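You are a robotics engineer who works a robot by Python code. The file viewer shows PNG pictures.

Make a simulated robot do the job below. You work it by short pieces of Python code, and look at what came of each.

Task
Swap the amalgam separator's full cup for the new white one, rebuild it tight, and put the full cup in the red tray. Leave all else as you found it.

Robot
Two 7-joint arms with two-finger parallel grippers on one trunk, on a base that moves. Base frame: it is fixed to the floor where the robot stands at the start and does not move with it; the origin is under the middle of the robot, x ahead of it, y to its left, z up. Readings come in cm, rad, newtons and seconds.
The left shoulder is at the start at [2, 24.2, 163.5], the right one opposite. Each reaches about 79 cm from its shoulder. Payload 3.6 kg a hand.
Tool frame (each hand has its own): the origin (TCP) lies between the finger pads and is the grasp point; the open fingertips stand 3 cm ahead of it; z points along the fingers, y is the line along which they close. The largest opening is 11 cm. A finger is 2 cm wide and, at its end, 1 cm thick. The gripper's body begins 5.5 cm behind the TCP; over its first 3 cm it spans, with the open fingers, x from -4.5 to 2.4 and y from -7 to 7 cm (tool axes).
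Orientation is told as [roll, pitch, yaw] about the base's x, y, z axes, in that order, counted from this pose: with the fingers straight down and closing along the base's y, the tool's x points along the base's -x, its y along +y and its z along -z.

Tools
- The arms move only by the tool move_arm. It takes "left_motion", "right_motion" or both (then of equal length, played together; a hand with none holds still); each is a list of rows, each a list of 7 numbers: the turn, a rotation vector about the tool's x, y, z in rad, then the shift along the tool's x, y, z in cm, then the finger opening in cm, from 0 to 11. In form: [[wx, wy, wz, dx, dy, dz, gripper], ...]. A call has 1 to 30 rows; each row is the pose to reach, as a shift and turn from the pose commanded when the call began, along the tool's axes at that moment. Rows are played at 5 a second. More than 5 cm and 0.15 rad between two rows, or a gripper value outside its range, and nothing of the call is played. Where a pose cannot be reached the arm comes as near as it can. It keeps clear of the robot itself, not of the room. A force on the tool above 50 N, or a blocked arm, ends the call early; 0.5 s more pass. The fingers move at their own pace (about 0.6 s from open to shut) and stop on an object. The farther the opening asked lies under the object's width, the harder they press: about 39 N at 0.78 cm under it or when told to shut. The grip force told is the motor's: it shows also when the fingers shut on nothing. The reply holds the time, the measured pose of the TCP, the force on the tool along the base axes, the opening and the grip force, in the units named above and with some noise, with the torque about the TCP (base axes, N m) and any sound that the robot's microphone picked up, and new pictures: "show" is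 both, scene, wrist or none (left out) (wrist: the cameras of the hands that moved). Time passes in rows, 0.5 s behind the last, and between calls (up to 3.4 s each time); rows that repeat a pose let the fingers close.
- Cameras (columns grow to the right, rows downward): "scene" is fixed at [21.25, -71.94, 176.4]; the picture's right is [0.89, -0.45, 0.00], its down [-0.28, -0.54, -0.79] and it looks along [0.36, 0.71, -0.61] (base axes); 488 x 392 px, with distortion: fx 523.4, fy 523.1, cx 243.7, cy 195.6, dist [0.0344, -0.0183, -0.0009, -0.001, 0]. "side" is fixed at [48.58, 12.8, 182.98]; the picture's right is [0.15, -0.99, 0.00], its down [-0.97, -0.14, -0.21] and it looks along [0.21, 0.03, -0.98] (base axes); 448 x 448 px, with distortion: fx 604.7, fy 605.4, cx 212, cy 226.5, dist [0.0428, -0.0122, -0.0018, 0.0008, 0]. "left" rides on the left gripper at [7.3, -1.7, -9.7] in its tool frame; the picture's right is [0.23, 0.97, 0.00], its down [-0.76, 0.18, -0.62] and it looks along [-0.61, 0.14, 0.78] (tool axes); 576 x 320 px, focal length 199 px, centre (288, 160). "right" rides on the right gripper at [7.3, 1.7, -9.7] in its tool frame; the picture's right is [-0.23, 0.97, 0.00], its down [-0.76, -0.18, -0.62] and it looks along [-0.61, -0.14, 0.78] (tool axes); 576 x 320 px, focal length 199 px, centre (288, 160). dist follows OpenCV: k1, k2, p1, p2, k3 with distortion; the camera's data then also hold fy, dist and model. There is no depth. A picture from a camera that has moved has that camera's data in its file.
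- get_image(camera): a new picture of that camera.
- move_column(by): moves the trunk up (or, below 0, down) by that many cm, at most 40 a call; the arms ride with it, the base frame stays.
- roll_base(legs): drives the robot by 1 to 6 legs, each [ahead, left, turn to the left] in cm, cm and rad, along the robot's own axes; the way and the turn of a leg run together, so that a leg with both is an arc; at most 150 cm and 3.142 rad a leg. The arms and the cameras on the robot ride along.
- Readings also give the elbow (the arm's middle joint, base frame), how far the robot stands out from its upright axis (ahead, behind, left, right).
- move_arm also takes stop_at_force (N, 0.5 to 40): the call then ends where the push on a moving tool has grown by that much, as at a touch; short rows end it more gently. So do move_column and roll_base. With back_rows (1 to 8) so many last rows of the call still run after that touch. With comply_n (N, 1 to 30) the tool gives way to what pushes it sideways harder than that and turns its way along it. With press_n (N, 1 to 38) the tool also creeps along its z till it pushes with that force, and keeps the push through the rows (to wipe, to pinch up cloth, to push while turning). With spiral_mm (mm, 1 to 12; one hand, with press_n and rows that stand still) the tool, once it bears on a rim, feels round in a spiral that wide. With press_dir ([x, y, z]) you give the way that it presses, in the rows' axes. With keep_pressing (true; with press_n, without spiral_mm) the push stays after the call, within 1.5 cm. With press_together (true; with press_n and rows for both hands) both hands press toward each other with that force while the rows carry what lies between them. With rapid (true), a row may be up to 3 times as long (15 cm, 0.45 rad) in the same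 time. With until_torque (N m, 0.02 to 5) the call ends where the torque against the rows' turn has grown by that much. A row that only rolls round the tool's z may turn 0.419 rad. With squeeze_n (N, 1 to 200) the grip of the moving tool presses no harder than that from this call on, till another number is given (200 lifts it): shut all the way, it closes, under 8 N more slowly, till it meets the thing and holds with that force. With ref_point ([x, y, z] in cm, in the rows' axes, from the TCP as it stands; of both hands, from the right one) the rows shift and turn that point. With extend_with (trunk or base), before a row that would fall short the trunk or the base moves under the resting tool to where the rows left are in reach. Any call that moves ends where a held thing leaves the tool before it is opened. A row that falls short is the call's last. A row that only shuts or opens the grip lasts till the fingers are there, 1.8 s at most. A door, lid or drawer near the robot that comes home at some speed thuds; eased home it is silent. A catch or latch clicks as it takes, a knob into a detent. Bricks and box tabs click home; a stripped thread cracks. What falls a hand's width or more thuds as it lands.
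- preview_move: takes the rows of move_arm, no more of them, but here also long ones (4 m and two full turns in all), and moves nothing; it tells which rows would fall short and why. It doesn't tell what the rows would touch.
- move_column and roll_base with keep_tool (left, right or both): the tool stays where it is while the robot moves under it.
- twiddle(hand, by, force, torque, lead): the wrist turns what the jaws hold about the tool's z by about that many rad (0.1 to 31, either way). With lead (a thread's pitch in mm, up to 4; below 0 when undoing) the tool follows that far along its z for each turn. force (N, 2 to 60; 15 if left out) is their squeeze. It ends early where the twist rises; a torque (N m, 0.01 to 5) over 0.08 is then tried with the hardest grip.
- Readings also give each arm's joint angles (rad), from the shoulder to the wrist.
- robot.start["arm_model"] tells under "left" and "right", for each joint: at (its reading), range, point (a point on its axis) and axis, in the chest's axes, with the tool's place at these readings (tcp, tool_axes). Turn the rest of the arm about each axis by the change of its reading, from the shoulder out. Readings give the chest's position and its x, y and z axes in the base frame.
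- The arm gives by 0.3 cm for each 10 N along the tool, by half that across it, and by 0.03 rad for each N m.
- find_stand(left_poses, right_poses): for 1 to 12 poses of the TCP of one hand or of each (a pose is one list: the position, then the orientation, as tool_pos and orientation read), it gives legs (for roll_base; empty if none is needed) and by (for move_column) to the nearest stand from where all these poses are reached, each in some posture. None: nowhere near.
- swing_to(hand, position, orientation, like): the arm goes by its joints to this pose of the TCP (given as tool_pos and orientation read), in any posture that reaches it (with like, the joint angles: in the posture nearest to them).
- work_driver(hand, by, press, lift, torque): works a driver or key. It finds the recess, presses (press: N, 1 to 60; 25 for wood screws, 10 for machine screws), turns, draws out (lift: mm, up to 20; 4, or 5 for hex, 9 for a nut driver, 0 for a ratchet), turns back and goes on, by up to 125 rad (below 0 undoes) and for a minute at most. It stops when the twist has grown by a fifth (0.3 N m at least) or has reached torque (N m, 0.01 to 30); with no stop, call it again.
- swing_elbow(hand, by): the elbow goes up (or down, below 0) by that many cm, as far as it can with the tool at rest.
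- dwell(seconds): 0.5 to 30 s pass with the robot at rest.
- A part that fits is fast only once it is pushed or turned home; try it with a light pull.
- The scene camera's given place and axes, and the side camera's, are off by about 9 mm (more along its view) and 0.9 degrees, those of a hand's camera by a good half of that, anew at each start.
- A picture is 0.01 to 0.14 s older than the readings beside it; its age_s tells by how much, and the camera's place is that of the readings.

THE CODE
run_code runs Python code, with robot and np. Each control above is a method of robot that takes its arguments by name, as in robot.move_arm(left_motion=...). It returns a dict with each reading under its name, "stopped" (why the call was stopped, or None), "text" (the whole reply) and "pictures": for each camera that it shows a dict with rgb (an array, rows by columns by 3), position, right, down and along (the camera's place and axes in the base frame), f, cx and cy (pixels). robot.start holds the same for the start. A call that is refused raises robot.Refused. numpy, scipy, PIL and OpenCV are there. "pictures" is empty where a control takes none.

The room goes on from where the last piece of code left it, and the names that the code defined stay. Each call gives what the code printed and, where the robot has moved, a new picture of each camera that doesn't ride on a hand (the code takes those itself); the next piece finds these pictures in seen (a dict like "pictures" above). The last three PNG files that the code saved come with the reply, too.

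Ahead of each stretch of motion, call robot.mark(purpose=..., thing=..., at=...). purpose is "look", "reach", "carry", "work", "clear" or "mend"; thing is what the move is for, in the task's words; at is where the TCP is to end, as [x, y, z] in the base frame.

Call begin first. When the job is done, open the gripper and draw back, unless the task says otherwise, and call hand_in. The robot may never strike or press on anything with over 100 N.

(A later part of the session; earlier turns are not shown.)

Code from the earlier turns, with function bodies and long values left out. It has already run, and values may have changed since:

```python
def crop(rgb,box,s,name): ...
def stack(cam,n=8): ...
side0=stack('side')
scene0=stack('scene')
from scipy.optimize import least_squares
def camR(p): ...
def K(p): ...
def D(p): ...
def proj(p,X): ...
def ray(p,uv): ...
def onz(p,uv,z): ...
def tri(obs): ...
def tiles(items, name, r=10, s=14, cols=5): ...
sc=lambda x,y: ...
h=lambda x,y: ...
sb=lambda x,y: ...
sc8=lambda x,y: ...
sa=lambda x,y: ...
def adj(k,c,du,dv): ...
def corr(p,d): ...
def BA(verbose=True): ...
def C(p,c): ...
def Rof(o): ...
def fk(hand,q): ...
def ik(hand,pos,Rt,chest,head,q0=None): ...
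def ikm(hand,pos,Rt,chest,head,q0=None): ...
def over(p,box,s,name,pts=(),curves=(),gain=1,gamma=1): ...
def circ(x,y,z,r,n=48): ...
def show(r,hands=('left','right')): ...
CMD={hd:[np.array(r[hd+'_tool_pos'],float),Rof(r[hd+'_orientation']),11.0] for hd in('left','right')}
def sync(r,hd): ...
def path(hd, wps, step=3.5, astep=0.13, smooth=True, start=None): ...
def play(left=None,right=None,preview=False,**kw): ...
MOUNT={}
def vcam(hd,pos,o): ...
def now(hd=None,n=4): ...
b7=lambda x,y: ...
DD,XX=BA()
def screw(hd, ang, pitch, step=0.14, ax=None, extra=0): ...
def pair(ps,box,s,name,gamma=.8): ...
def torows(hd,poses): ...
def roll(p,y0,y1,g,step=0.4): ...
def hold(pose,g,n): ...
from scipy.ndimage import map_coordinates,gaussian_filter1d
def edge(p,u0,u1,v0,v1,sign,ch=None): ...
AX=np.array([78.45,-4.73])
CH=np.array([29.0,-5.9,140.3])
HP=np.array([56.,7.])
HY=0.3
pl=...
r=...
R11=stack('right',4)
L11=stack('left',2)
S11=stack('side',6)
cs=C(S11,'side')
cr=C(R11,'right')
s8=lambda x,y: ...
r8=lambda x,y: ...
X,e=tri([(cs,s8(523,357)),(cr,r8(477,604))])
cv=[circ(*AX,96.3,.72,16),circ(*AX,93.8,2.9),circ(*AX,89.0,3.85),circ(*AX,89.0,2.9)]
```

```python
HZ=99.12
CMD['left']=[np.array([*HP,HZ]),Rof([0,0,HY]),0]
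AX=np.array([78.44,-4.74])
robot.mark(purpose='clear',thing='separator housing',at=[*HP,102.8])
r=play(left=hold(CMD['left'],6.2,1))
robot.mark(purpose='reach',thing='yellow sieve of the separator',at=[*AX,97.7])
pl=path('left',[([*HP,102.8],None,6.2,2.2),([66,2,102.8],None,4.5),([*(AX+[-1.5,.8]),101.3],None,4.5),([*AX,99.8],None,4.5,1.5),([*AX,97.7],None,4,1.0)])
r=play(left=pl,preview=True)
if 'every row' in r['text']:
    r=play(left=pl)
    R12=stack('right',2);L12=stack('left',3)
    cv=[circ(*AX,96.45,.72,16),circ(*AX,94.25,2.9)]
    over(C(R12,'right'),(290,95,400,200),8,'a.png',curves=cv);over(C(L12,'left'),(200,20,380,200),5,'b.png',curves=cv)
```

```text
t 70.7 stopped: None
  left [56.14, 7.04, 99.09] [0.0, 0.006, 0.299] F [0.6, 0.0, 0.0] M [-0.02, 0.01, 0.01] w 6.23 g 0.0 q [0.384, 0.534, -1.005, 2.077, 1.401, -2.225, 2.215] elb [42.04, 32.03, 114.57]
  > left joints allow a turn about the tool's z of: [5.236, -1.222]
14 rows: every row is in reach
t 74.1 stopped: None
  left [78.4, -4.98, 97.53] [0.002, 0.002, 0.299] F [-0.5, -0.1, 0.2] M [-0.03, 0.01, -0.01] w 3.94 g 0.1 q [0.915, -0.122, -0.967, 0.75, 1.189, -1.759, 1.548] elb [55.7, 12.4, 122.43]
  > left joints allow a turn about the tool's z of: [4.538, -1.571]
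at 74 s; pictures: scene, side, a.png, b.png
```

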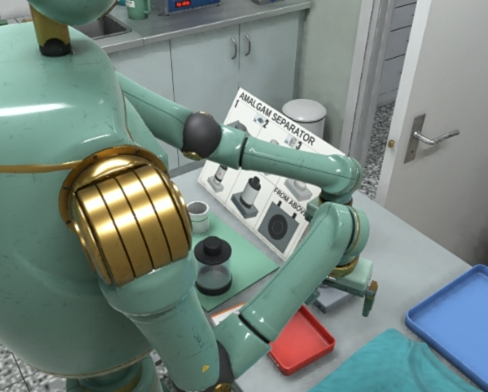

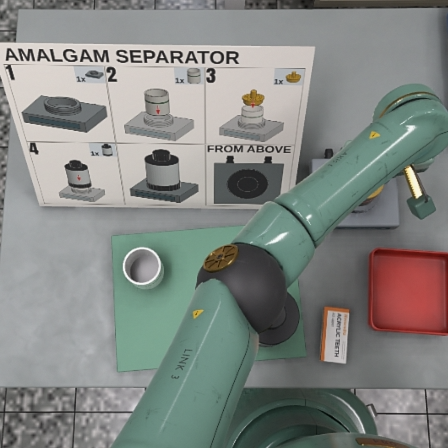

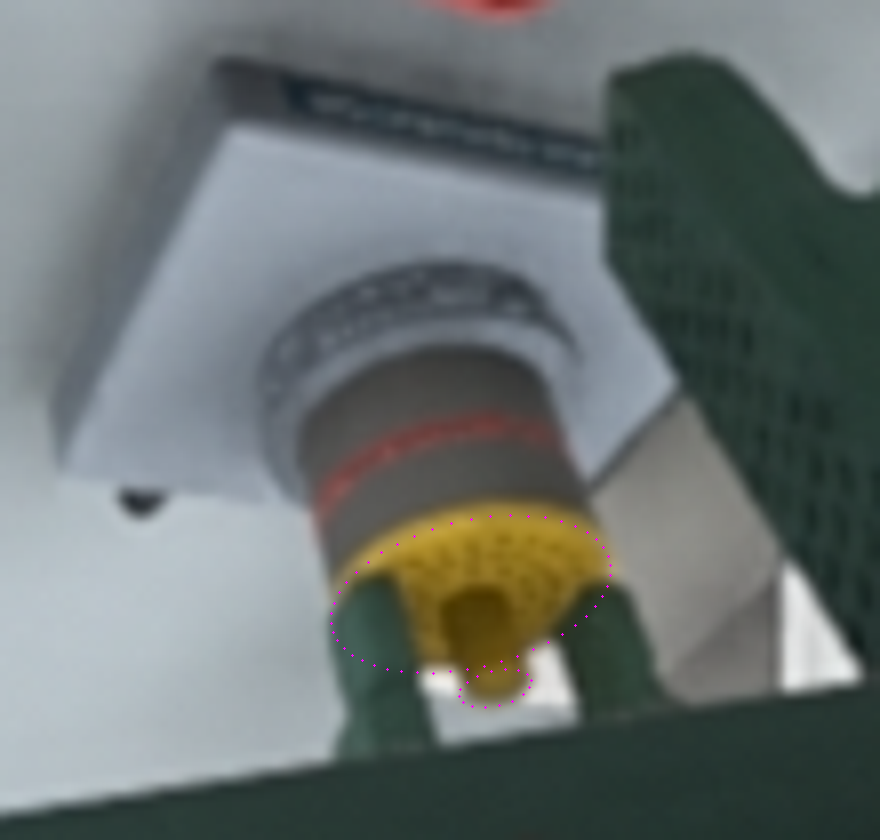

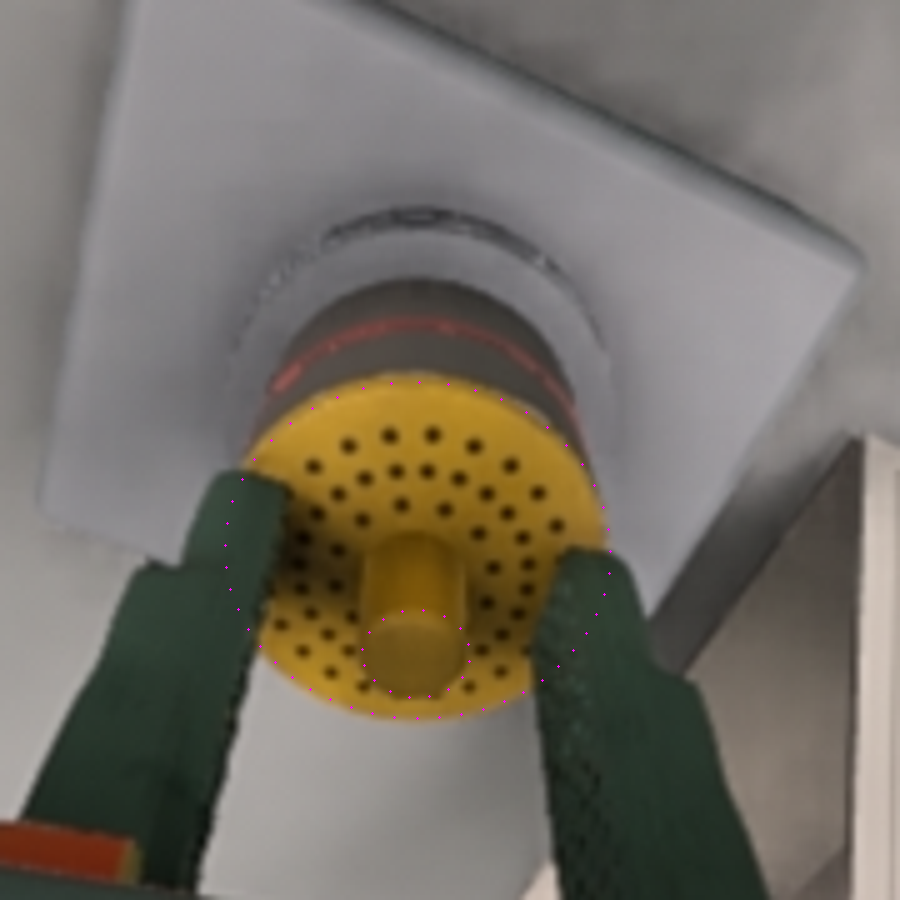

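```python
IP=np.array([65.,16.5])
r=play(left=hold(CMD['left'],0,2),squeeze_n=22)
robot.mark(purpose='carry',thing='yellow sieve to the mat',at=[*IP,90.5])
r=play(left=path('left',[([*AX,101.2],None,0)],step=0.5,smooth=False),stop_at_force=14)
R13=stack('right',3);L13=stack('left',3)
over(C(R13,'right'),(290,95,400,200),8,'a.png');over(C(L13,'left'),(200,20,380,200),5,'b.png');
```

```text
t 75.9 stopped: None
  left [78.43, -5.0, 97.58] [0.004, 0.004, 0.299] F [-0.9, 0.4, 1.2] M [0.01, 0.03, 0.0] w 1.38 g 21.9 q [0.916, -0.124, -0.965, 0.745, 1.189, -1.759, 1.546] elb [55.76, 12.02, 122.08]
  > left joints allow a turn about the tool's z of: [4.538, -1.571]
t 77.8 stopped: None
  left [78.45, -4.79, 100.98] [0.004, 0.004, 0.299] F [-0.3, -1.6, 0.0] M [-0.01, -0.01, 0.01] w 1.38 g 22.1 q [0.922, -0.091, -0.929, 0.881, 1.255, -1.92, 1.655] elb [55.95, 13.09, 122.1]
  > left joints allow a turn about the tool's z of: [4.712, -1.396]
at 78 s; pictures: scene, side, a.png, b.png
```

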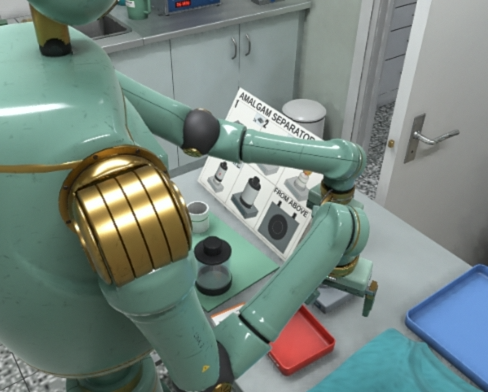

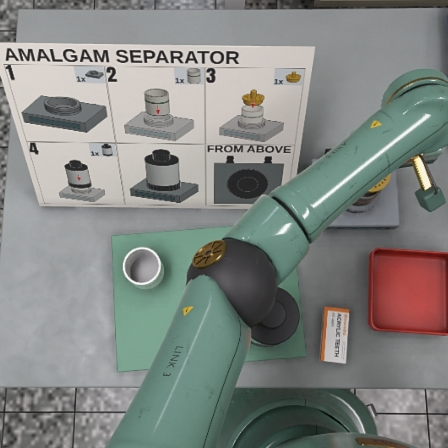

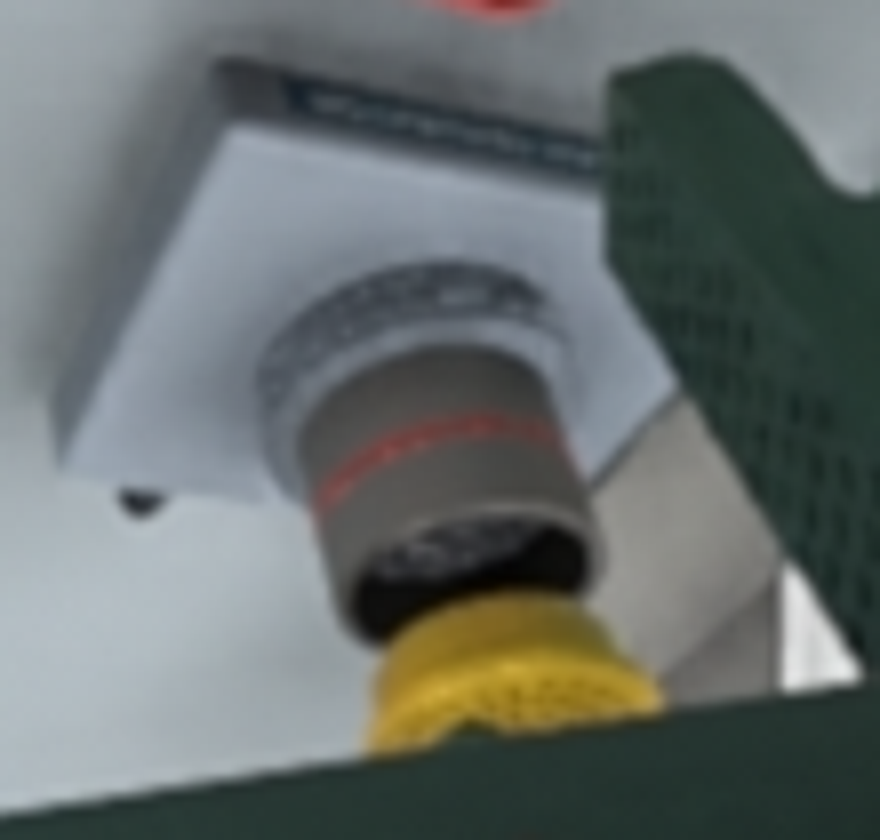

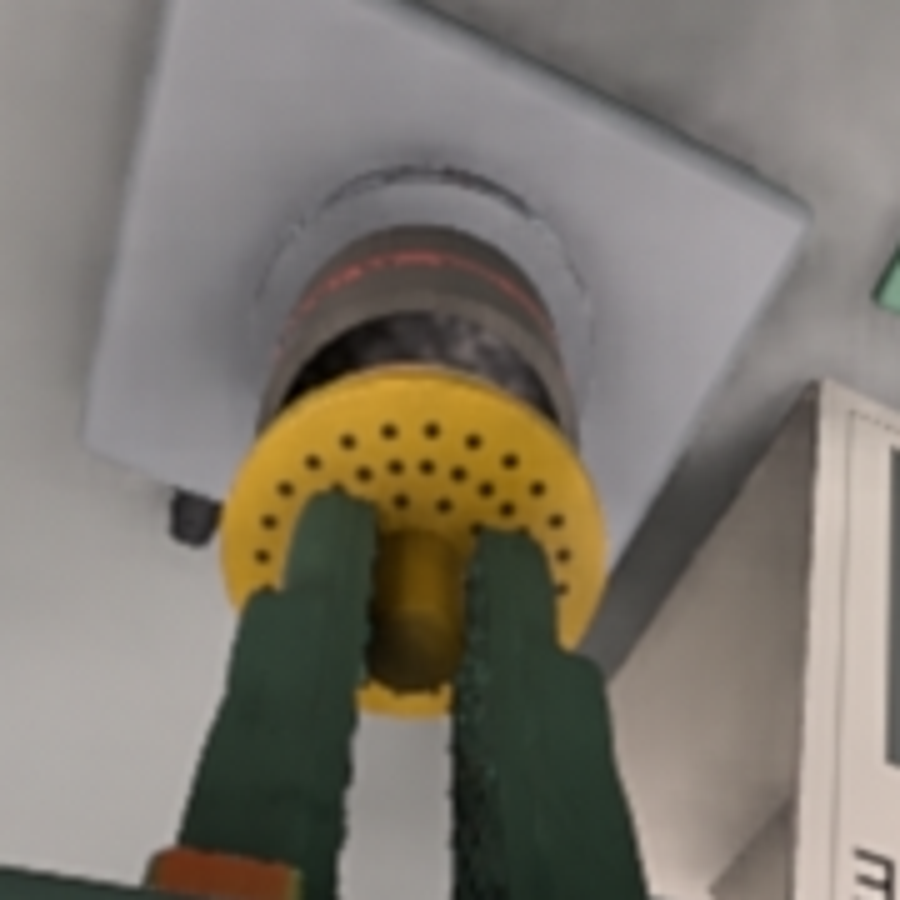

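```python
c=C(R13,'right');d=np.array([-.68,-.73])
print([(z,((proj(c,[*(AX+2.35*d),z])[0]-[290,95])*8).round()) for z in(95.3,95.8,96.3)])
CMD['right']=[np.array([66.87,-21.97,105.04]),Rof([-.002,-.252,.649]),11]
RO=[0,-.25,.65];fw=np.array([np.cos(.65),np.sin(.65)]);RG=np.r_[AX-0.3*fw,93.5]
pl=path('left',[([75,0,101.8],None,0),([66.5,14,97.5],[0,0,0],0),([*IP,93.5],None,0,2.5),([*IP,91.6],None,0,1.3)])
pr=hold(CMD['right'],11,3)+path('right',[([*(RG[:2]-1.0*fw),100.5],RO,9),([*RG[:2],98.3],RO,8.6,1.6)])
r=play(left=pl,right=pr,preview=True)
if 'every row' in r['text']:
    r=play(left=pl,right=pr)
    if not r['stopped']: r=play(left=path('left',[([*IP,89.4],None,0)],step=0.2,smooth=False),stop_at_force=2.5)
    R14=stack('right',3);L14=stack('left',3)
    over(C(R14,'right'),(200,20,380,200),5,'a.png',curves=[circ(*AX,94,2.9),circ(*AX,89.5,3.75)]);over(C(L14,'left'),(0,0,576,320),2,'b.png')
```

```text
[(95.3, array([463., 583.])), (95.8, array([470., 604.])), (96.3, array([476., 625.]))]
12 rows: every row is in reach
t 80.7 stopped: None
  left [64.95, 16.47, 91.51] [-0.004, 0.0, -0.001] F [-0.5, 0.3, -0.1] M [0.01, 0.01, 0.02] w 1.38 g 21.8 q [0.389, 0.588, -0.841, 1.639, 1.216, -1.777, 1.267] elb [42.0, 34.02, 115.53]
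  right [78.21, -4.97, 98.46] [0.001, -0.244, 0.646] F [-0.3, -0.1, -0.3] M [0.02, -0.02, -0.02] w 8.69 g 0.0 q [0.611, -0.187, -0.531, 1.096, 0.705, -1.744, 0.45] elb [49.93, -22.8, 116.17]
  > left joints allow a turn about the tool's z of: [4.363, -2.269]
  > right joints allow a turn about the tool's z of: [0.349, -3.665]
t 82.2 stopped: stopped in row 5 (left hand): the force on the tool changed by as much as was asked; the commanded pose now lies on the row's line, as far along as the tool got
  left [65.16, 16.38, 90.77] [-0.002, 0.0, -0.001] F [0.0, 0.4, 1.2] M [0.03, -0.01, -0.01] w 1.38 g 21.6 q [0.387, 0.578, -0.845, 1.609, 1.197, -1.752, 1.246] elb [42.24, 33.68, 115.47]
  > left joints allow a turn about the tool's z of: [4.363, -2.269]
  > stopped in row 5 (left hand): the force on the tool changed by as much as was asked; the commanded pose now lies on the row's line, as far along as the tool got
at 82 s; pictures: scene, side, a.png, b.png
```

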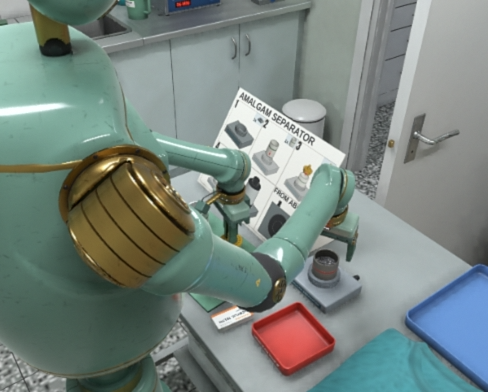

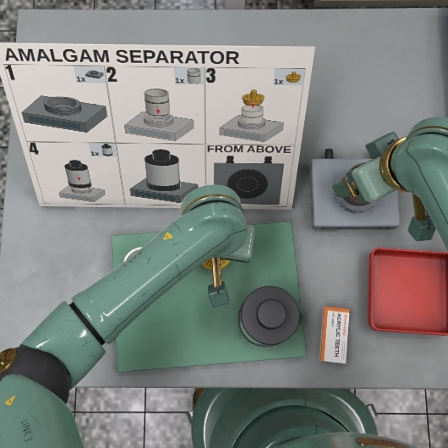

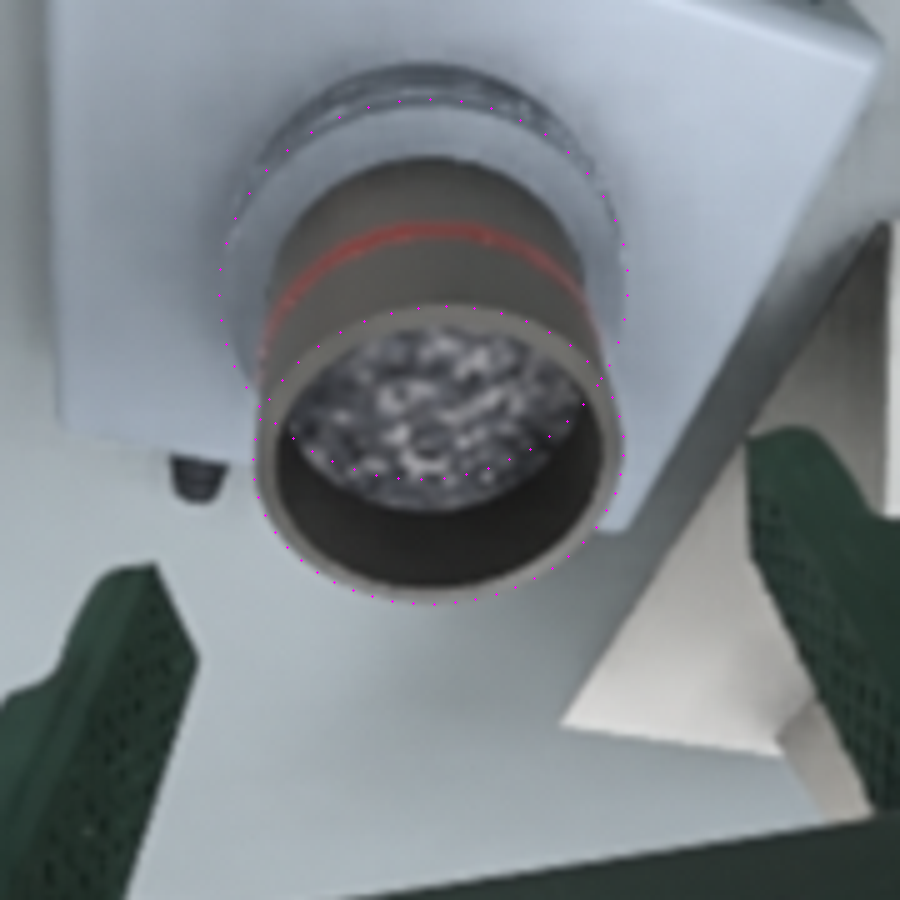

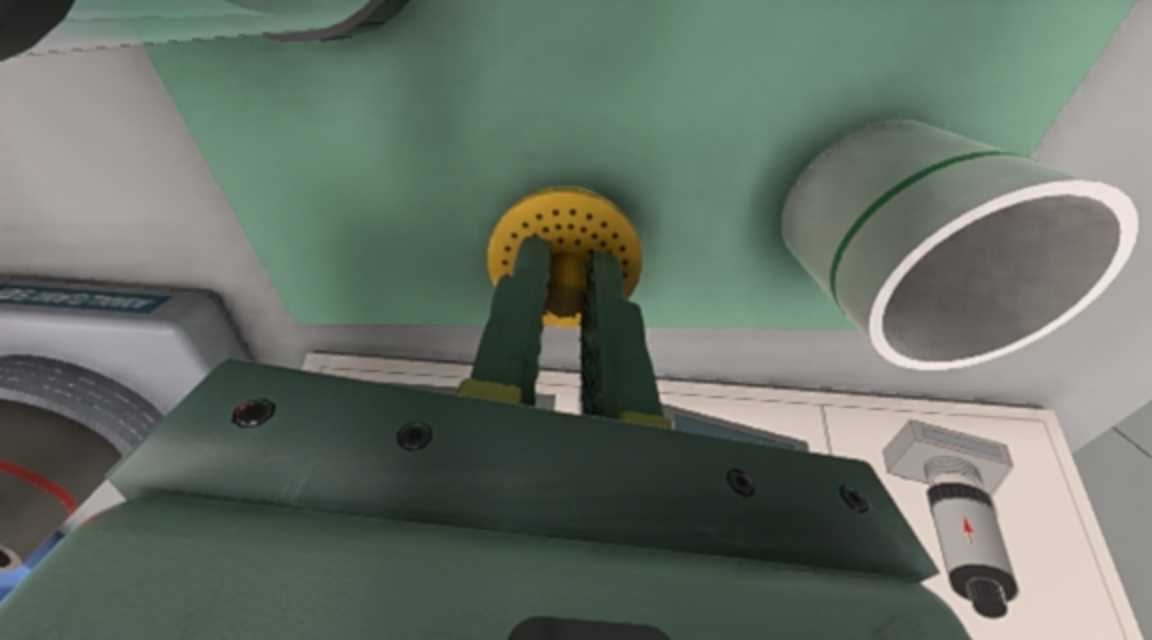

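```python
IZ=90.8;CMD['left']=[np.array([*IP,IZ]),Rof([0,0,0]),0]
NC=XX['cup'][:2].copy()
robot.mark(purpose='clear',thing='yellow sieve',at=[*IP,95.5])
r=play(left=hold(CMD['left'],3.6,1))
robot.mark(purpose='reach',thing='full cup (right hand) and new white cup (left hand)',at=list(RG))
pl=path('left',[([*IP,93.8],None,3.6,2),([64.5,17.8,96.2],None,5,2.5),([*NC,96.2],None,8.4,3)])
pr=path('right',[(RG,RO,8.2)],step=1.0)
r=play(left=pl,right=pr,preview=True)
if 'every row' in r['text']:
    r=play(left=pl,right=pr)
    if not r['stopped']: r=play(right=hold(CMD['right'],0,2),squeeze_n=30)
    R15=stack('right',3);L15=stack('left',3)
    over(C(R15,'right'),(200,20,380,200),5,'a.png',curves=[circ(*AX,94,2.9),circ(*AX,89.5,3.75)]);over(C(L15,'left'),(200,20,380,200),5,'b.png',curves=[circ(*XX['cup'],2.9),circ(*NC,85.4,2.9)])
```

```text
t 82.9 stopped: None
  left [64.86, 16.44, 90.68] [-0.002, 0.0, -0.001] F [0.2, 0.2, 0.1] M [0.0, 0.02, -0.01] w 3.56 g 0.0 q [0.386, 0.578, -0.845, 1.613, 1.197, -1.752, 1.248] elb [42.24, 33.68, 115.47]
  > left joints allow a turn about the tool's z of: [4.363, -2.269]
8 rows: every row is in reach
t 84.9 stopped: None
  left [60.4, 26.84, 96.14] [0.002, 0.002, -0.003] F [0.0, -0.3, -0.3] M [0.0, 0.03, -0.02] w 8.4 g 0.0 q [0.237, 0.953, -0.709, 1.899, 1.372, -1.703, 1.194] elb [36.95, 42.3, 121.52]
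  right [78.32, -5.08, 93.67] [0.001, -0.244, 0.646] F [0.4, -0.1, 1.0] M [-0.04, 0.02, -0.01] w 8.4 g 0.0 q [0.632, -0.183, -0.578, 0.906, 0.648, -1.508, 0.356] elb [50.47, -22.71, 116.46]
  > left joints allow a turn about the tool's z of: [4.189, -1.92]
  > right joints allow a turn about the tool's z of: [0.524, -3.665]
t 86.5 stopped: None
  right [78.27, -5.06, 93.65] [0.0, -0.246, 0.648] F [-1.1, 0.4, 0.8] M [-0.02, -0.03, 0.01] w 5.77 g 27.4 q [0.632, -0.185, -0.578, 0.902, 0.648, -1.508, 0.356] elb [50.29, -22.49, 116.94]
  > right joints allow a turn about the tool's z of: [0.524, -3.665]
at 87 s; pictures: scene, side, a.png, b.png
```

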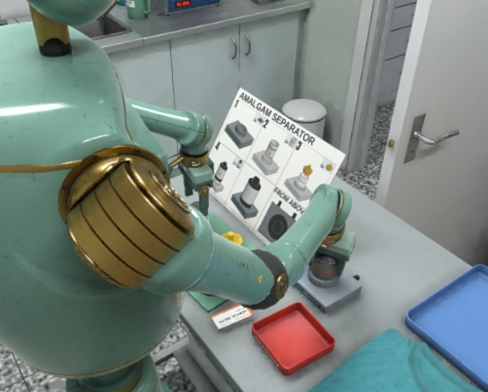

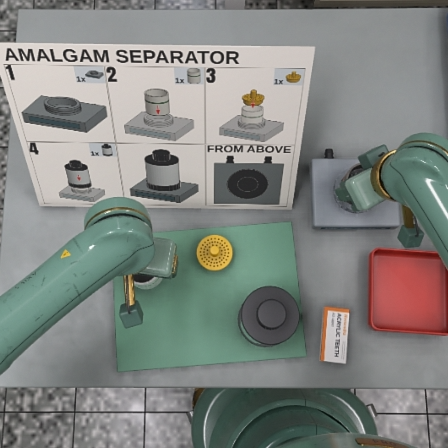

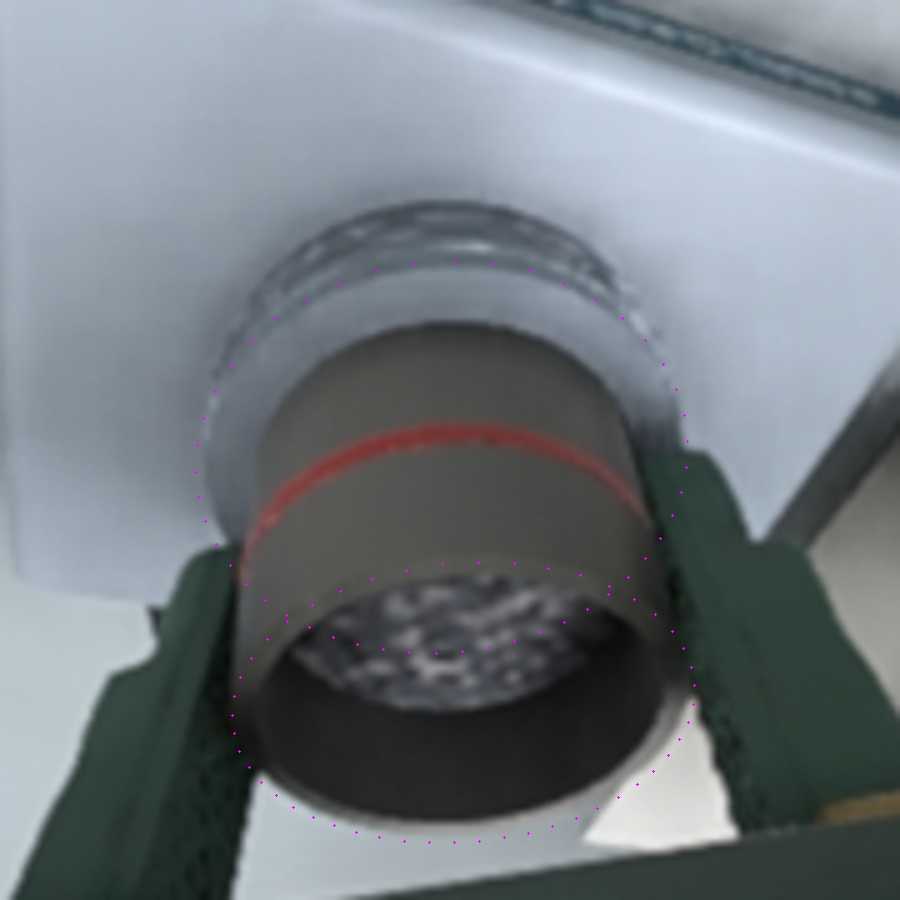

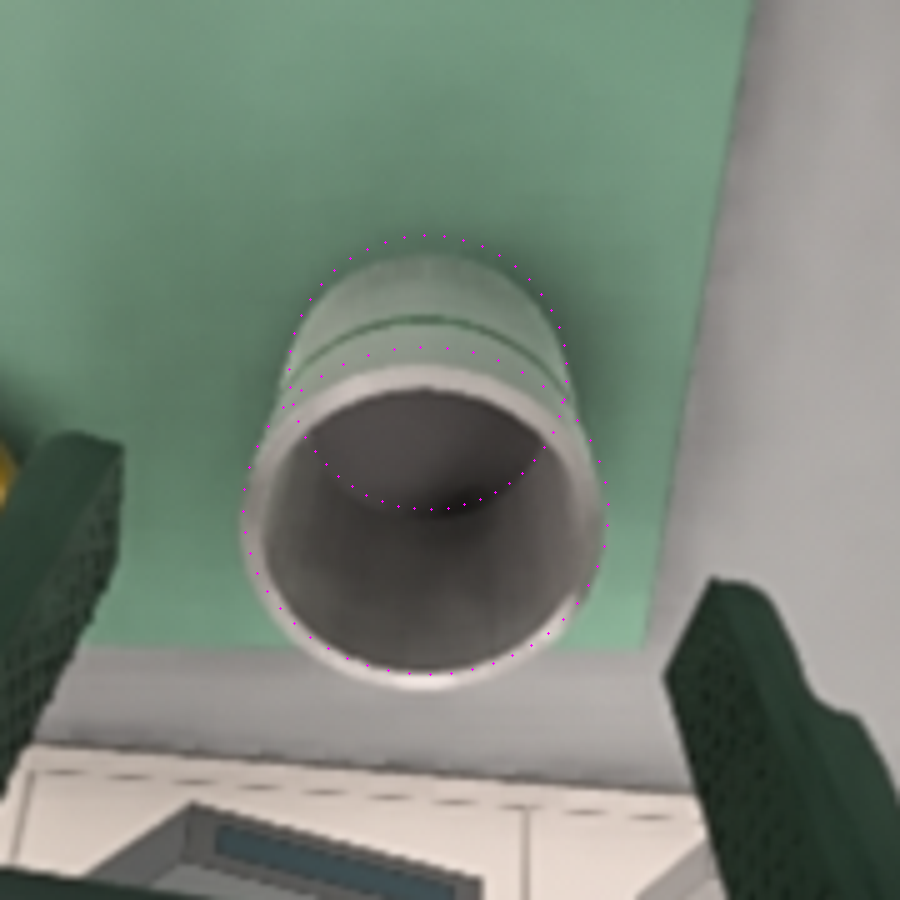

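```python
def toolcam(hd,pic):
    # camera in the hand's own frame, given with the tool pointing down at yaw 0 at the origin
    v=vcam(hd,[0,0,0],[0,0,0]);v['rgb']=pic['rgb'];return v
for hd in('left','right'):
    p=robot.start['pictures'][hd];R0_=Rof(robot.start[hd+'_orientation'])
    print(hd,MOUNT[hd][0],R0_.T@(p['position']-np.array(robot.start[hd+'_tool_pos'])))
def fitcirc(p,c0,r0,sign=-1,w=4,fixr=True,fixz=False,ang=None,ch=None,it=3):
    a=p['rgb'].astype(float);g=a.mean(2) if ch is None else a@np.array(ch);x=np.r_[c0,r0].astype(float)
    A=np.linspace(0,2*np.pi,72,endpoint=False) if ang is None else np.array(ang)
    pts=lambda x,dr=0:proj(p,np.c_[x[0]+(x[3]+dr)*np.cos(A),x[1]+(x[3]+dr)*np.sin(A),x[2]+0*A])
    free=[0,1]+([] if fixz else [2])+([] if fixr else [3])
    for i in range(it):
        P_=pts(x);T=proj(p,np.c_[x[0]+x[3]*np.cos(A+.01),x[1]+x[3]*np.sin(A+.01),x[2]+0*A])-P_
        N=np.c_[T[:,1],-T[:,0]];N/=np.linalg.norm(N,axis=1)[:,None];N*=np.sign(((pts(x,.1)-P_)*N).sum(1))[:,None]
        ts=np.arange(-w,w,.1);Q=P_[:,None]+ts[None,:,None]*N[:,None]
        pr=gaussian_filter1d(map_coordinates(g,[Q[...,1]-.5,Q[...,0]-.5],order=3),6,axis=1,order=1,mode='nearest');pr=np.abs(pr) if sign==0 else pr*sign
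        E=Q[np.arange(len(A)),pr.argmax(1)];W=np.clip(pr.max(1)/np.median(pr.max(1)),0,1)
        def res(v):
            y=x.copy();y[free]=v;return ((pts(y)-E)*N).sum(1)*W
        s=least_squares(res,x[free],loss='cauchy',f_scale=.4);x[free]=s.x;w=max(2,w*.6)
    return x,np.median(np.abs(s.fun))
t=toolcam('left',L15)
print('cup',fitcirc(t,[0.1,0,-4.5],2.9),fitcirc(t,[0.1,0,-4.5],2.9,fixr=False,fixz=True),fitcirc(t,[0.1,0,-4.5],2.55,sign=1,fixr=False,fixz=True,w=3))
print('cup L14',fitcirc(C(L14,'left'),XX['cup'],2.9,w=8))
t2=toolcam('left',L12);print('sieve in base',fitcirc(t2,[0,0,-3.4],2.9,ch=[.5,.5,-1],ang=np.r_[np.linspace(-.7,.7,15),np.pi+np.linspace(-1,1,20)]))
t3=toolcam('left',L13);print('sieve held',fitcirc(t3,[0,0,-3.4],2.9,ch=[.5,.5,-1],ang=np.r_[np.linspace(-.2,.2,8),np.pi+np.linspace(-1.7,1.7,40)]))
S15=stack('side',6);cs=C(S15,'side')
print('sieve on mat',fitcirc(cs,[*IP,87.4],2.9,ch=[1,-.5,-.5],fixz=True,fixr=False))
print('housing lid',fitcirc(cs,[*HP,95.5],4.17,sign=1,fixz=True,fixr=False,w=2), 'knob',fitcirc(cs,[*HP,98],1.97,sign=-1,fixz=True,fixr=False,w=2))
print(L15['position'],vcam('left',CMD['left'][0],[0,0,0])['position'],C(L15,'left')['position'])
```

```text
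left [ 7.31130176 -1.81270909 -9.73539688] [ 7.27977636 -1.86       -9.77272511]
right [ 7.2462319   1.73447655 -9.68275861] [ 7.17  1.67 -9.61]
cup (array([ 0.22759481,  0.03355377, -4.34175267,  2.9       ]), np.float64(0.09883713658573509)) (array([ 0.31541522,  0.05253372, -4.5       ,  2.93277852]), np.float64(0.0988371068183066)) (array([ 0.31469865,  0.05962353, -4.5       ,  2.59314446]), np.float64(0.061424969807405985))
cup L14 (array([60.56190712, 26.94312592, 91.70734045,  2.9       ]), np.float64(0.12207023499953652))
sieve in base (array([ 0.00706099, -0.15345854, -3.17553797,  2.9       ]), np.float64(0.19131514192024315))
sieve held (array([-2.78392386e-03, -1.60078127e-01, -3.26737791e+00,  2.90000000e+00]), np.float64(0.3437061474428543))
sieve on mat (array([65.1102961 , 16.41343911, 87.4       ,  2.91069628]), np.float64(0.003987378022811371))
housing lid (array([55.87626617,  6.8393885 , 95.5       ,  4.2363718 ]), np.float64(0.07772908720758856)) knob (array([55.86758368,  6.83829244, 98.        ,  1.89310609]), np.float64(0.09602342218351337))
[ 53.29  25.04 105.93] [ 53.01259422  25.26780556 105.85886141] [ 53.05927015  25.20786999 105.85486654]
at 87 s; pictures: none, as the robot has not moved
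```

```python
MOUNT['left']=(np.array([7.3,-1.7,-9.7]),MOUNT['left'][1]);MOUNT['right']=(np.array([7.3,1.7,-9.7]),MOUNT['right'][1])
NG=np.r_[NC+[0.25,0.17],92.2]
robot.mark(purpose='carry',thing='full cup out of the separator',at=[*RG[:2],97.5])
pl=path('left',[(NG,None,7.6)],step=0.6);pr=path('right',[([*RG[:2],97.3],None,0)],step=0.45,smooth=False)
r=play(left=pl,right=pr,stop_at_force=16)
R16=stack('right',3);L16=stack('left',3)
over(C(R16,'right'),(200,20,380,200),5,'a.png');over(C(L16,'left'),(200,20,380,200),5,'b.png')
print(fitcirc(toolcam('left',L16),[0,0,-.5],2.9,ang=np.pi+np.linspace(-2,2,50)))
```

```text
t 89.0 stopped: None
  left [60.86, 26.86, 92.28] [0.0, 0.002, -0.002] F [-1.1, -0.1, -0.1] M [0.0, 0.02, 0.0] w 7.8 g 0.1 q [0.218, 0.883, -0.726, 1.77, 1.274, -1.604, 1.094] elb [37.24, 41.19, 119.81]
  right [78.41, -5.0, 97.47] [0.002, -0.246, 0.648] F [0.1, -0.7, -3.1] M [0.0, 0.02, -0.03] w 5.76 g 26.8 q [0.614, -0.187, -0.532, 1.052, 0.688, -1.691, 0.422] elb [49.93, -22.65, 116.3]
  > left joints allow a turn about the tool's z of: [4.189, -2.618]
  > right joints allow a turn about the tool's z of: [0.349, -3.665]
(array([-0.20656362,  0.01751396, -0.18587277,  2.9       ]), np.float64(0.12498181973172867))
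at 89 s; pictures: scene, side, a.png, b.png
```

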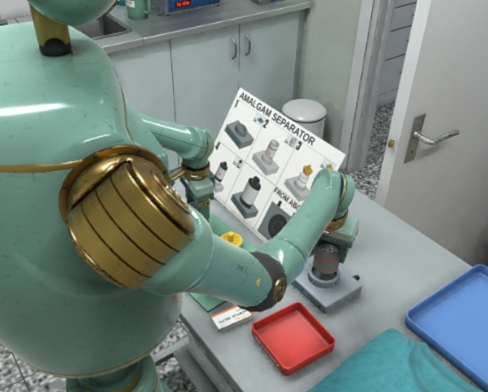

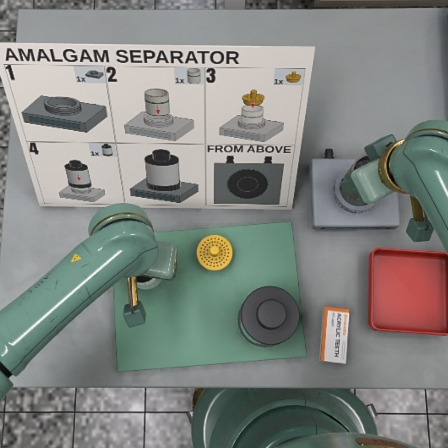

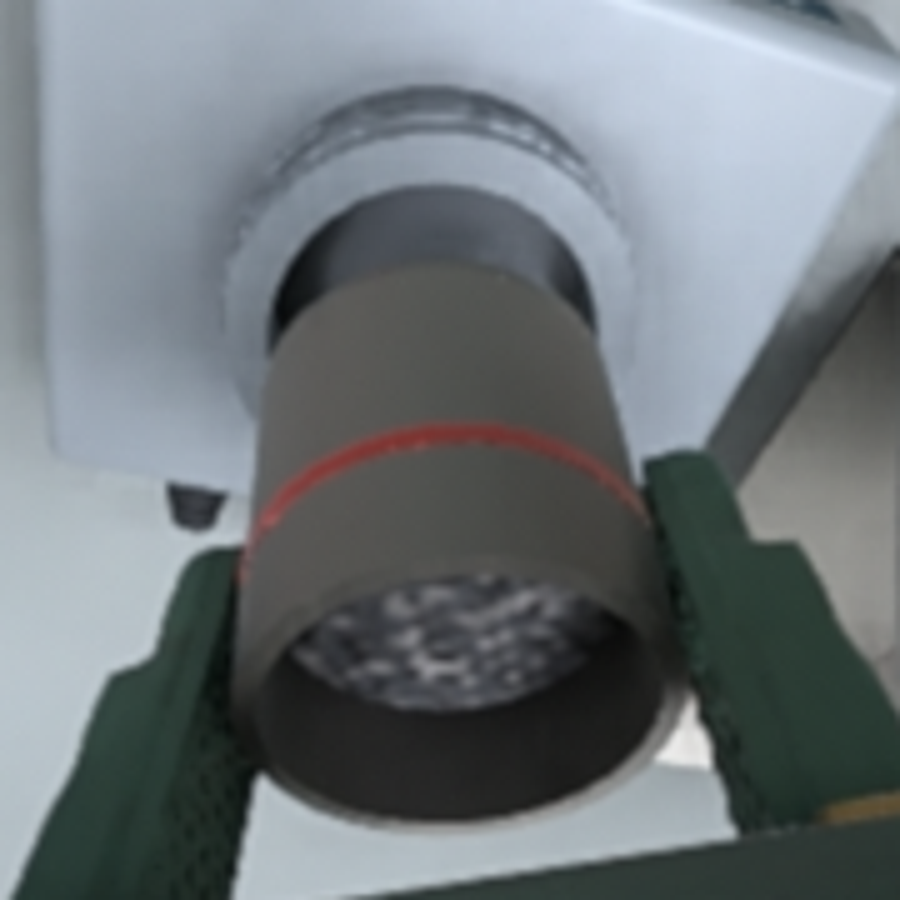

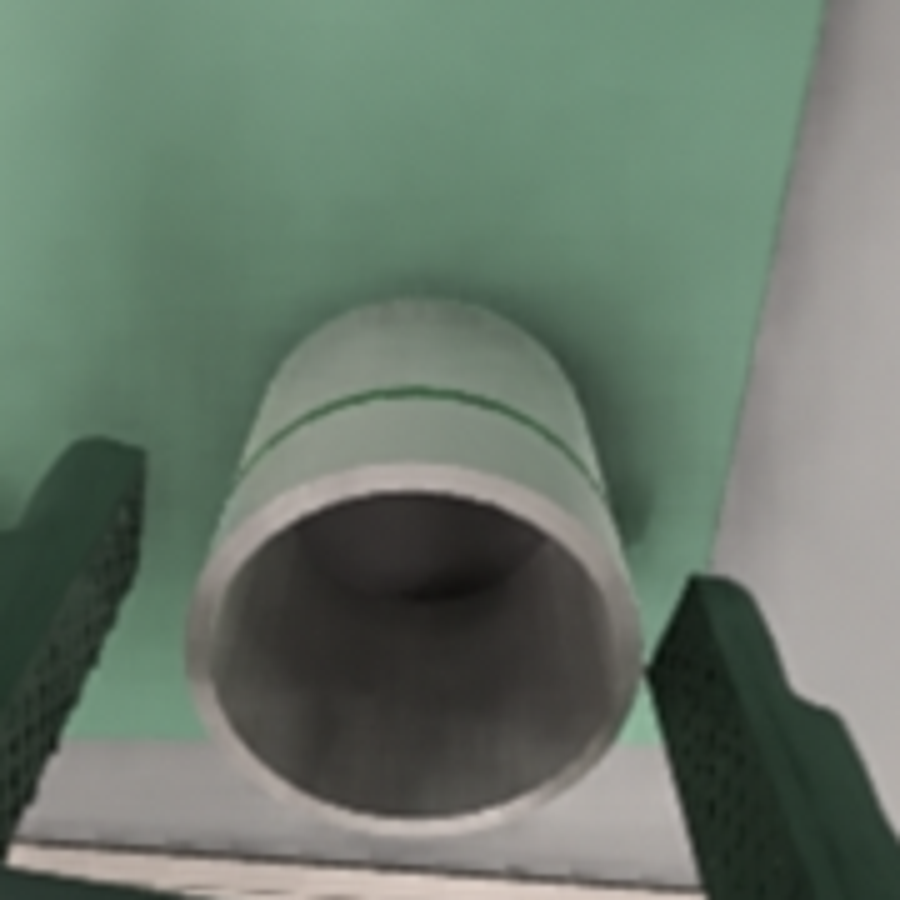

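```python
robot.mark(purpose='reach',thing='new white cup',at=list(NG))
r=play(left=hold(CMD['left'],0,2),squeeze_n=30)
L17=stack('left',4);t=toolcam('left',L17)
an=np.r_[np.linspace(-.9,.9,20),np.pi+np.linspace(-1.2,1.2,30)]
for rr in(2.55,2.6): print(fitcirc(t,[0,0,-.4],rr,sign=1,ang=np.linspace(0,2*np.pi,60)))
print(fitcirc(t,[0,0,-.4],2.9,ang=an))
over(t,(200,20,380,200),5,'a.png',curves=[circ(0,0,-.45,2.9),circ(0,0,-6.5,2.9)])
TR=np.mean([onz(C(scene0,'scene'),sc(*uv),87.9) for uv in [(668,1040),(452,1152),(618,1355),(840,1220)]],axis=0);print('tray',TR)
print([tri([(C(scene0,'scene'),np.array(sc(*a))),(C(side0,'side'),np.array(b))]) for a,b in(((668,1042),(370,249)),((456,1152),(369,331)))])
for yw in(.65,1.1,1.3,1.5):
    pos=[TR[0],TR[1]-.5,97.5];o=[0,-.25,yw]
    print(yw,proj(vcam('right',pos,o),[[*AX,87.4],[*AX,94],[*AX,98]]).round().tolist())
crop(R16['rgb'],(0,0,576,320),2,'b.png')
```

```text
t 90.6 stopped: None
  left [60.89, 26.85, 92.29] [0.0, 0.004, -0.002] F [-0.6, 0.1, 1.7] M [0.0, 0.1, -0.01] w 5.56 g 26.4 q [0.222, 0.881, -0.726, 1.768, 1.279, -1.607, 1.094] elb [37.04, 41.12, 120.3]
  > left joints allow a turn about the tool's z of: [4.189, -2.618]
(array([-0.22642887, -0.03372343, -0.36377173,  2.55      ]), np.float64(0.08449478313653361))
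(array([-0.08293914, -0.00535884, -0.56013562,  2.6       ]), np.float64(0.0926708095396555))
(array([-0.19453696, -0.0310247 , -0.40314739,  2.9       ]), np.float64(0.10227711967522685))
tray [ 63.60724558 -15.52297185  87.9       ]
[(array([69.54288914, -8.16038236, 87.20246831]), [array([-0.2,  0.1]), array([ 0.1, -0.3])]), (array([56.82448078, -9.3425674 , 87.15537968]), [array([-1.3,  0.3]), array([ 0.8, -1.7])])]
0.65 [[310.0, 177.0], [315.0, 215.0], [320.0, 243.0]]
1.1 [[260.0, 180.0], [259.0, 218.0], [258.0, 247.0]]
1.3 [[237.0, 177.0], [233.0, 216.0], [229.0, 246.0]]
1.5 [[214.0, 171.0], [205.0, 212.0], [199.0, 243.0]]
at 91 s; pictures: scene, side, a.png, b.png
```

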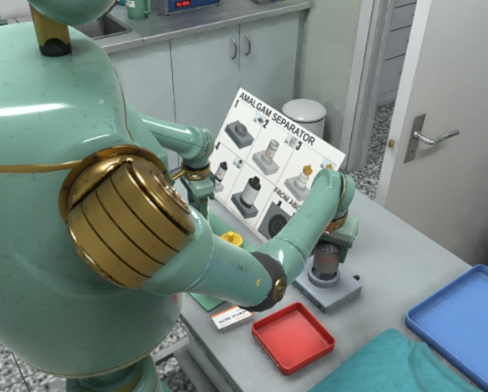

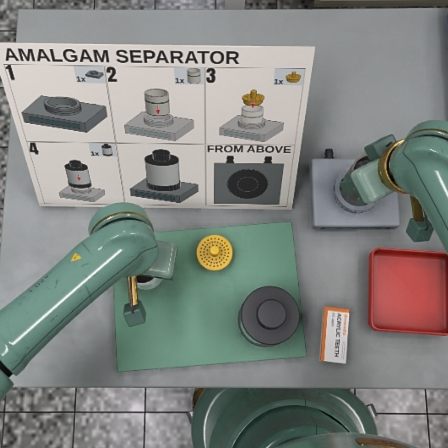

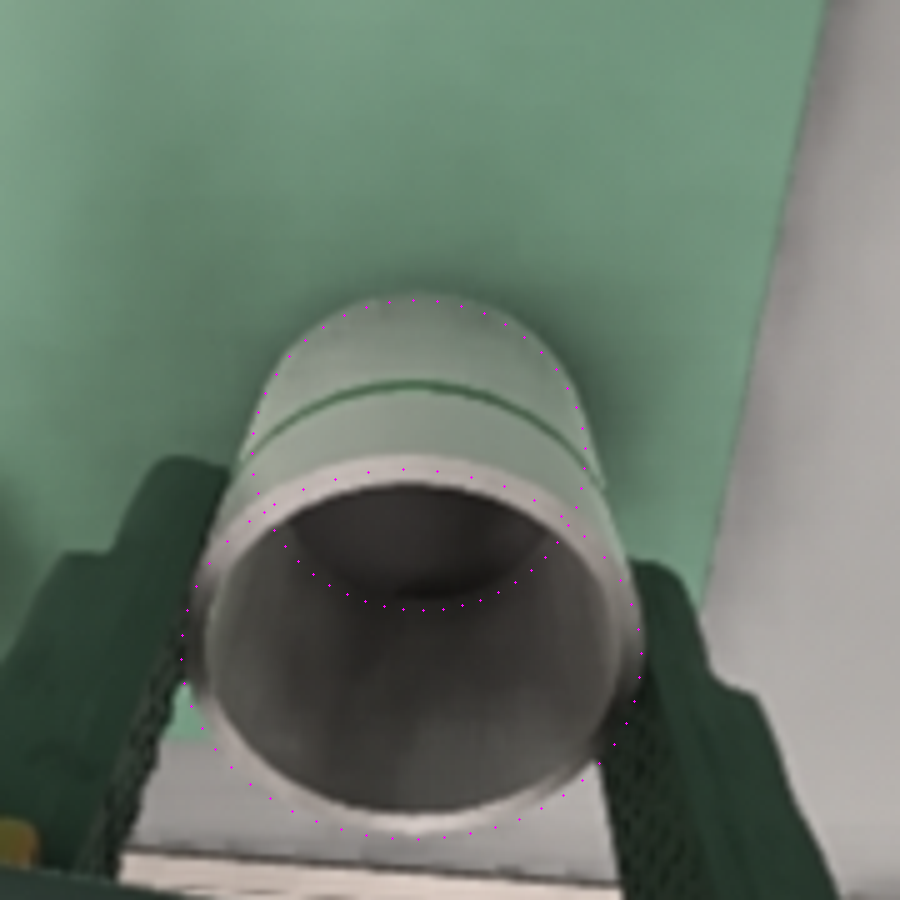

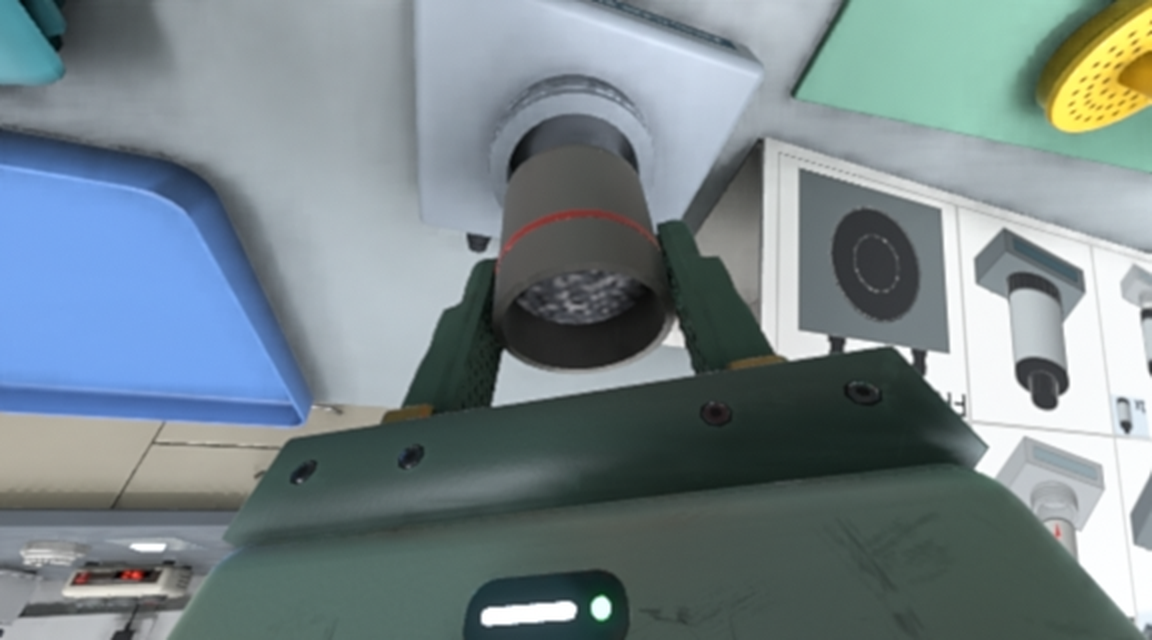

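```python
SC=C(scene0,'scene');S=C(side0,'side')
TR=np.mean([onz(SC,sc(*uv),87.3) for uv in [(668,1040),(452,1152),(618,1355),(840,1220)]],axis=0);print('tray',TR)
print('sep',proj(SC,[[*AX,88],[*AX,94],[*AX,100]]).round())
for pos in ([TR[0],TR[1],94],[TR[0],TR[1],96.5],[TR[0]-2,TR[1]-2,94]):
    R_=Rof(RO);print(pos,proj(SC,[np.array(pos)-R_[:,2]*s for s in(0,8,19)]).round().tolist())
CT=AX+[0.17,0.02]
pl=path('left',[([*NG[:2],96.5],None,0,2.2),([NG[0]+2,NG[1]-3.2,98.8],None,0),([*(CT+[-1.5,2.5]),98.8],None,0),([*CT,98.3],None,0,1.6),([*CT,97.0],None,0,.8)],step=3.2)
pr=path('right',[([*(TR[:2]+[1.6,1.1]),97.3],None,0),([*TR[:2],94.0],None,0,1.6)],step=2.4)
play(left=pl,right=pr,preview=True)
play(left=pl+path('left',[([*CT,94.0],None,0)],step=1,start=pl[-1],smooth=False),right=pr,preview=True);
```

```text
tray [ 63.89396977 -15.13930344  87.3       ]
sep [[323. 276.]
 [326. 257.]
 [329. 237.]]
[np.float64(63.89396977414237), np.float64(-15.13930344194732), 94] [[295.0, 312.0], [295.0, 292.0], [294.0, 260.0]]
[np.float64(63.89396977414237), np.float64(-15.13930344194732), 96.5] [[296.0, 304.0], [296.0, 283.0], [295.0, 250.0]]
[np.float64(61.89396977414237), np.float64(-17.13930344194732), 94] [[292.0, 323.0], [291.0, 303.0], [290.0, 272.0]]
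18 rows: every row is in reach
21 rows: every row is in reach
at 91 s; pictures: scene, side
```

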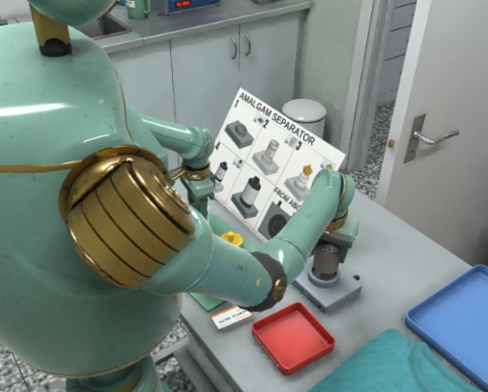

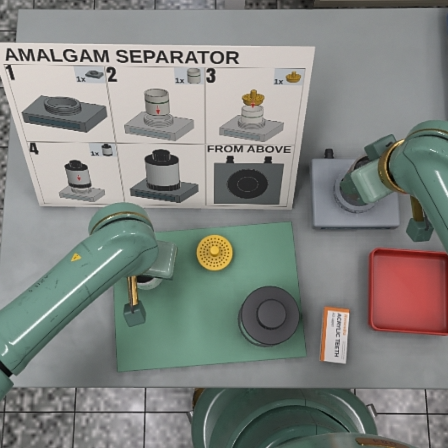

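```python
robot.mark(purpose='carry',thing='new white cup into the separator',at=[*CT,94.5])
RH=TR[:2]+[-1.6,1.0]
pr=path('right',[([*(RH+[2.0,1.1]),97.3],None,0),([*RH,93.6],None,0,1.6)],step=2.4)
r=play(left=pl,right=pr)
L18=stack('left',4);C18=stack('scene',6)
t=toolcam('left',L18);dz=89.5-97.0
over(t,(200,20,380,200),5,'a.png',curves=[circ(-.19,-.03,dz,3.75),circ(-.19,-.03,dz,2.95),circ(-.19,-.03,-.4,2.9)])
over(C(C18,'scene'),(280,205,380,320),8,'b.png')
print(fitcirc(t,[-.19,0,-.4],2.9,ang=an))
```

```text
t 94.5 stopped: None
  left [78.58, -4.67, 96.97] [0.0, 0.002, -0.003] F [-0.4, 0.6, -0.3] M [0.0, -0.03, -0.01] w 5.56 g 26.7 q [0.925, -0.127, -0.986, 0.709, 1.19, -1.716, 1.218] elb [55.76, 12.04, 122.35]
  right [62.22, -14.13, 93.92] [0.002, -0.246, 0.648] F [0.4, 0.0, -1.7] M [0.01, 0.01, -0.01] w 5.76 g 27.5 q [0.035, 0.096, -0.52, 1.824, 0.716, -1.873, 0.494] elb [33.56, -31.72, 108.78]
  > left joints allow a turn about the tool's z of: [4.189, -1.92]
  > right joints allow a turn about the tool's z of: [0.524, -4.712]
(array([-0.17848234, -0.02185935, -0.43385371,  2.9       ]), np.float64(0.11835458060158924))
at 95 s; pictures: scene, side, a.png, b.png
```

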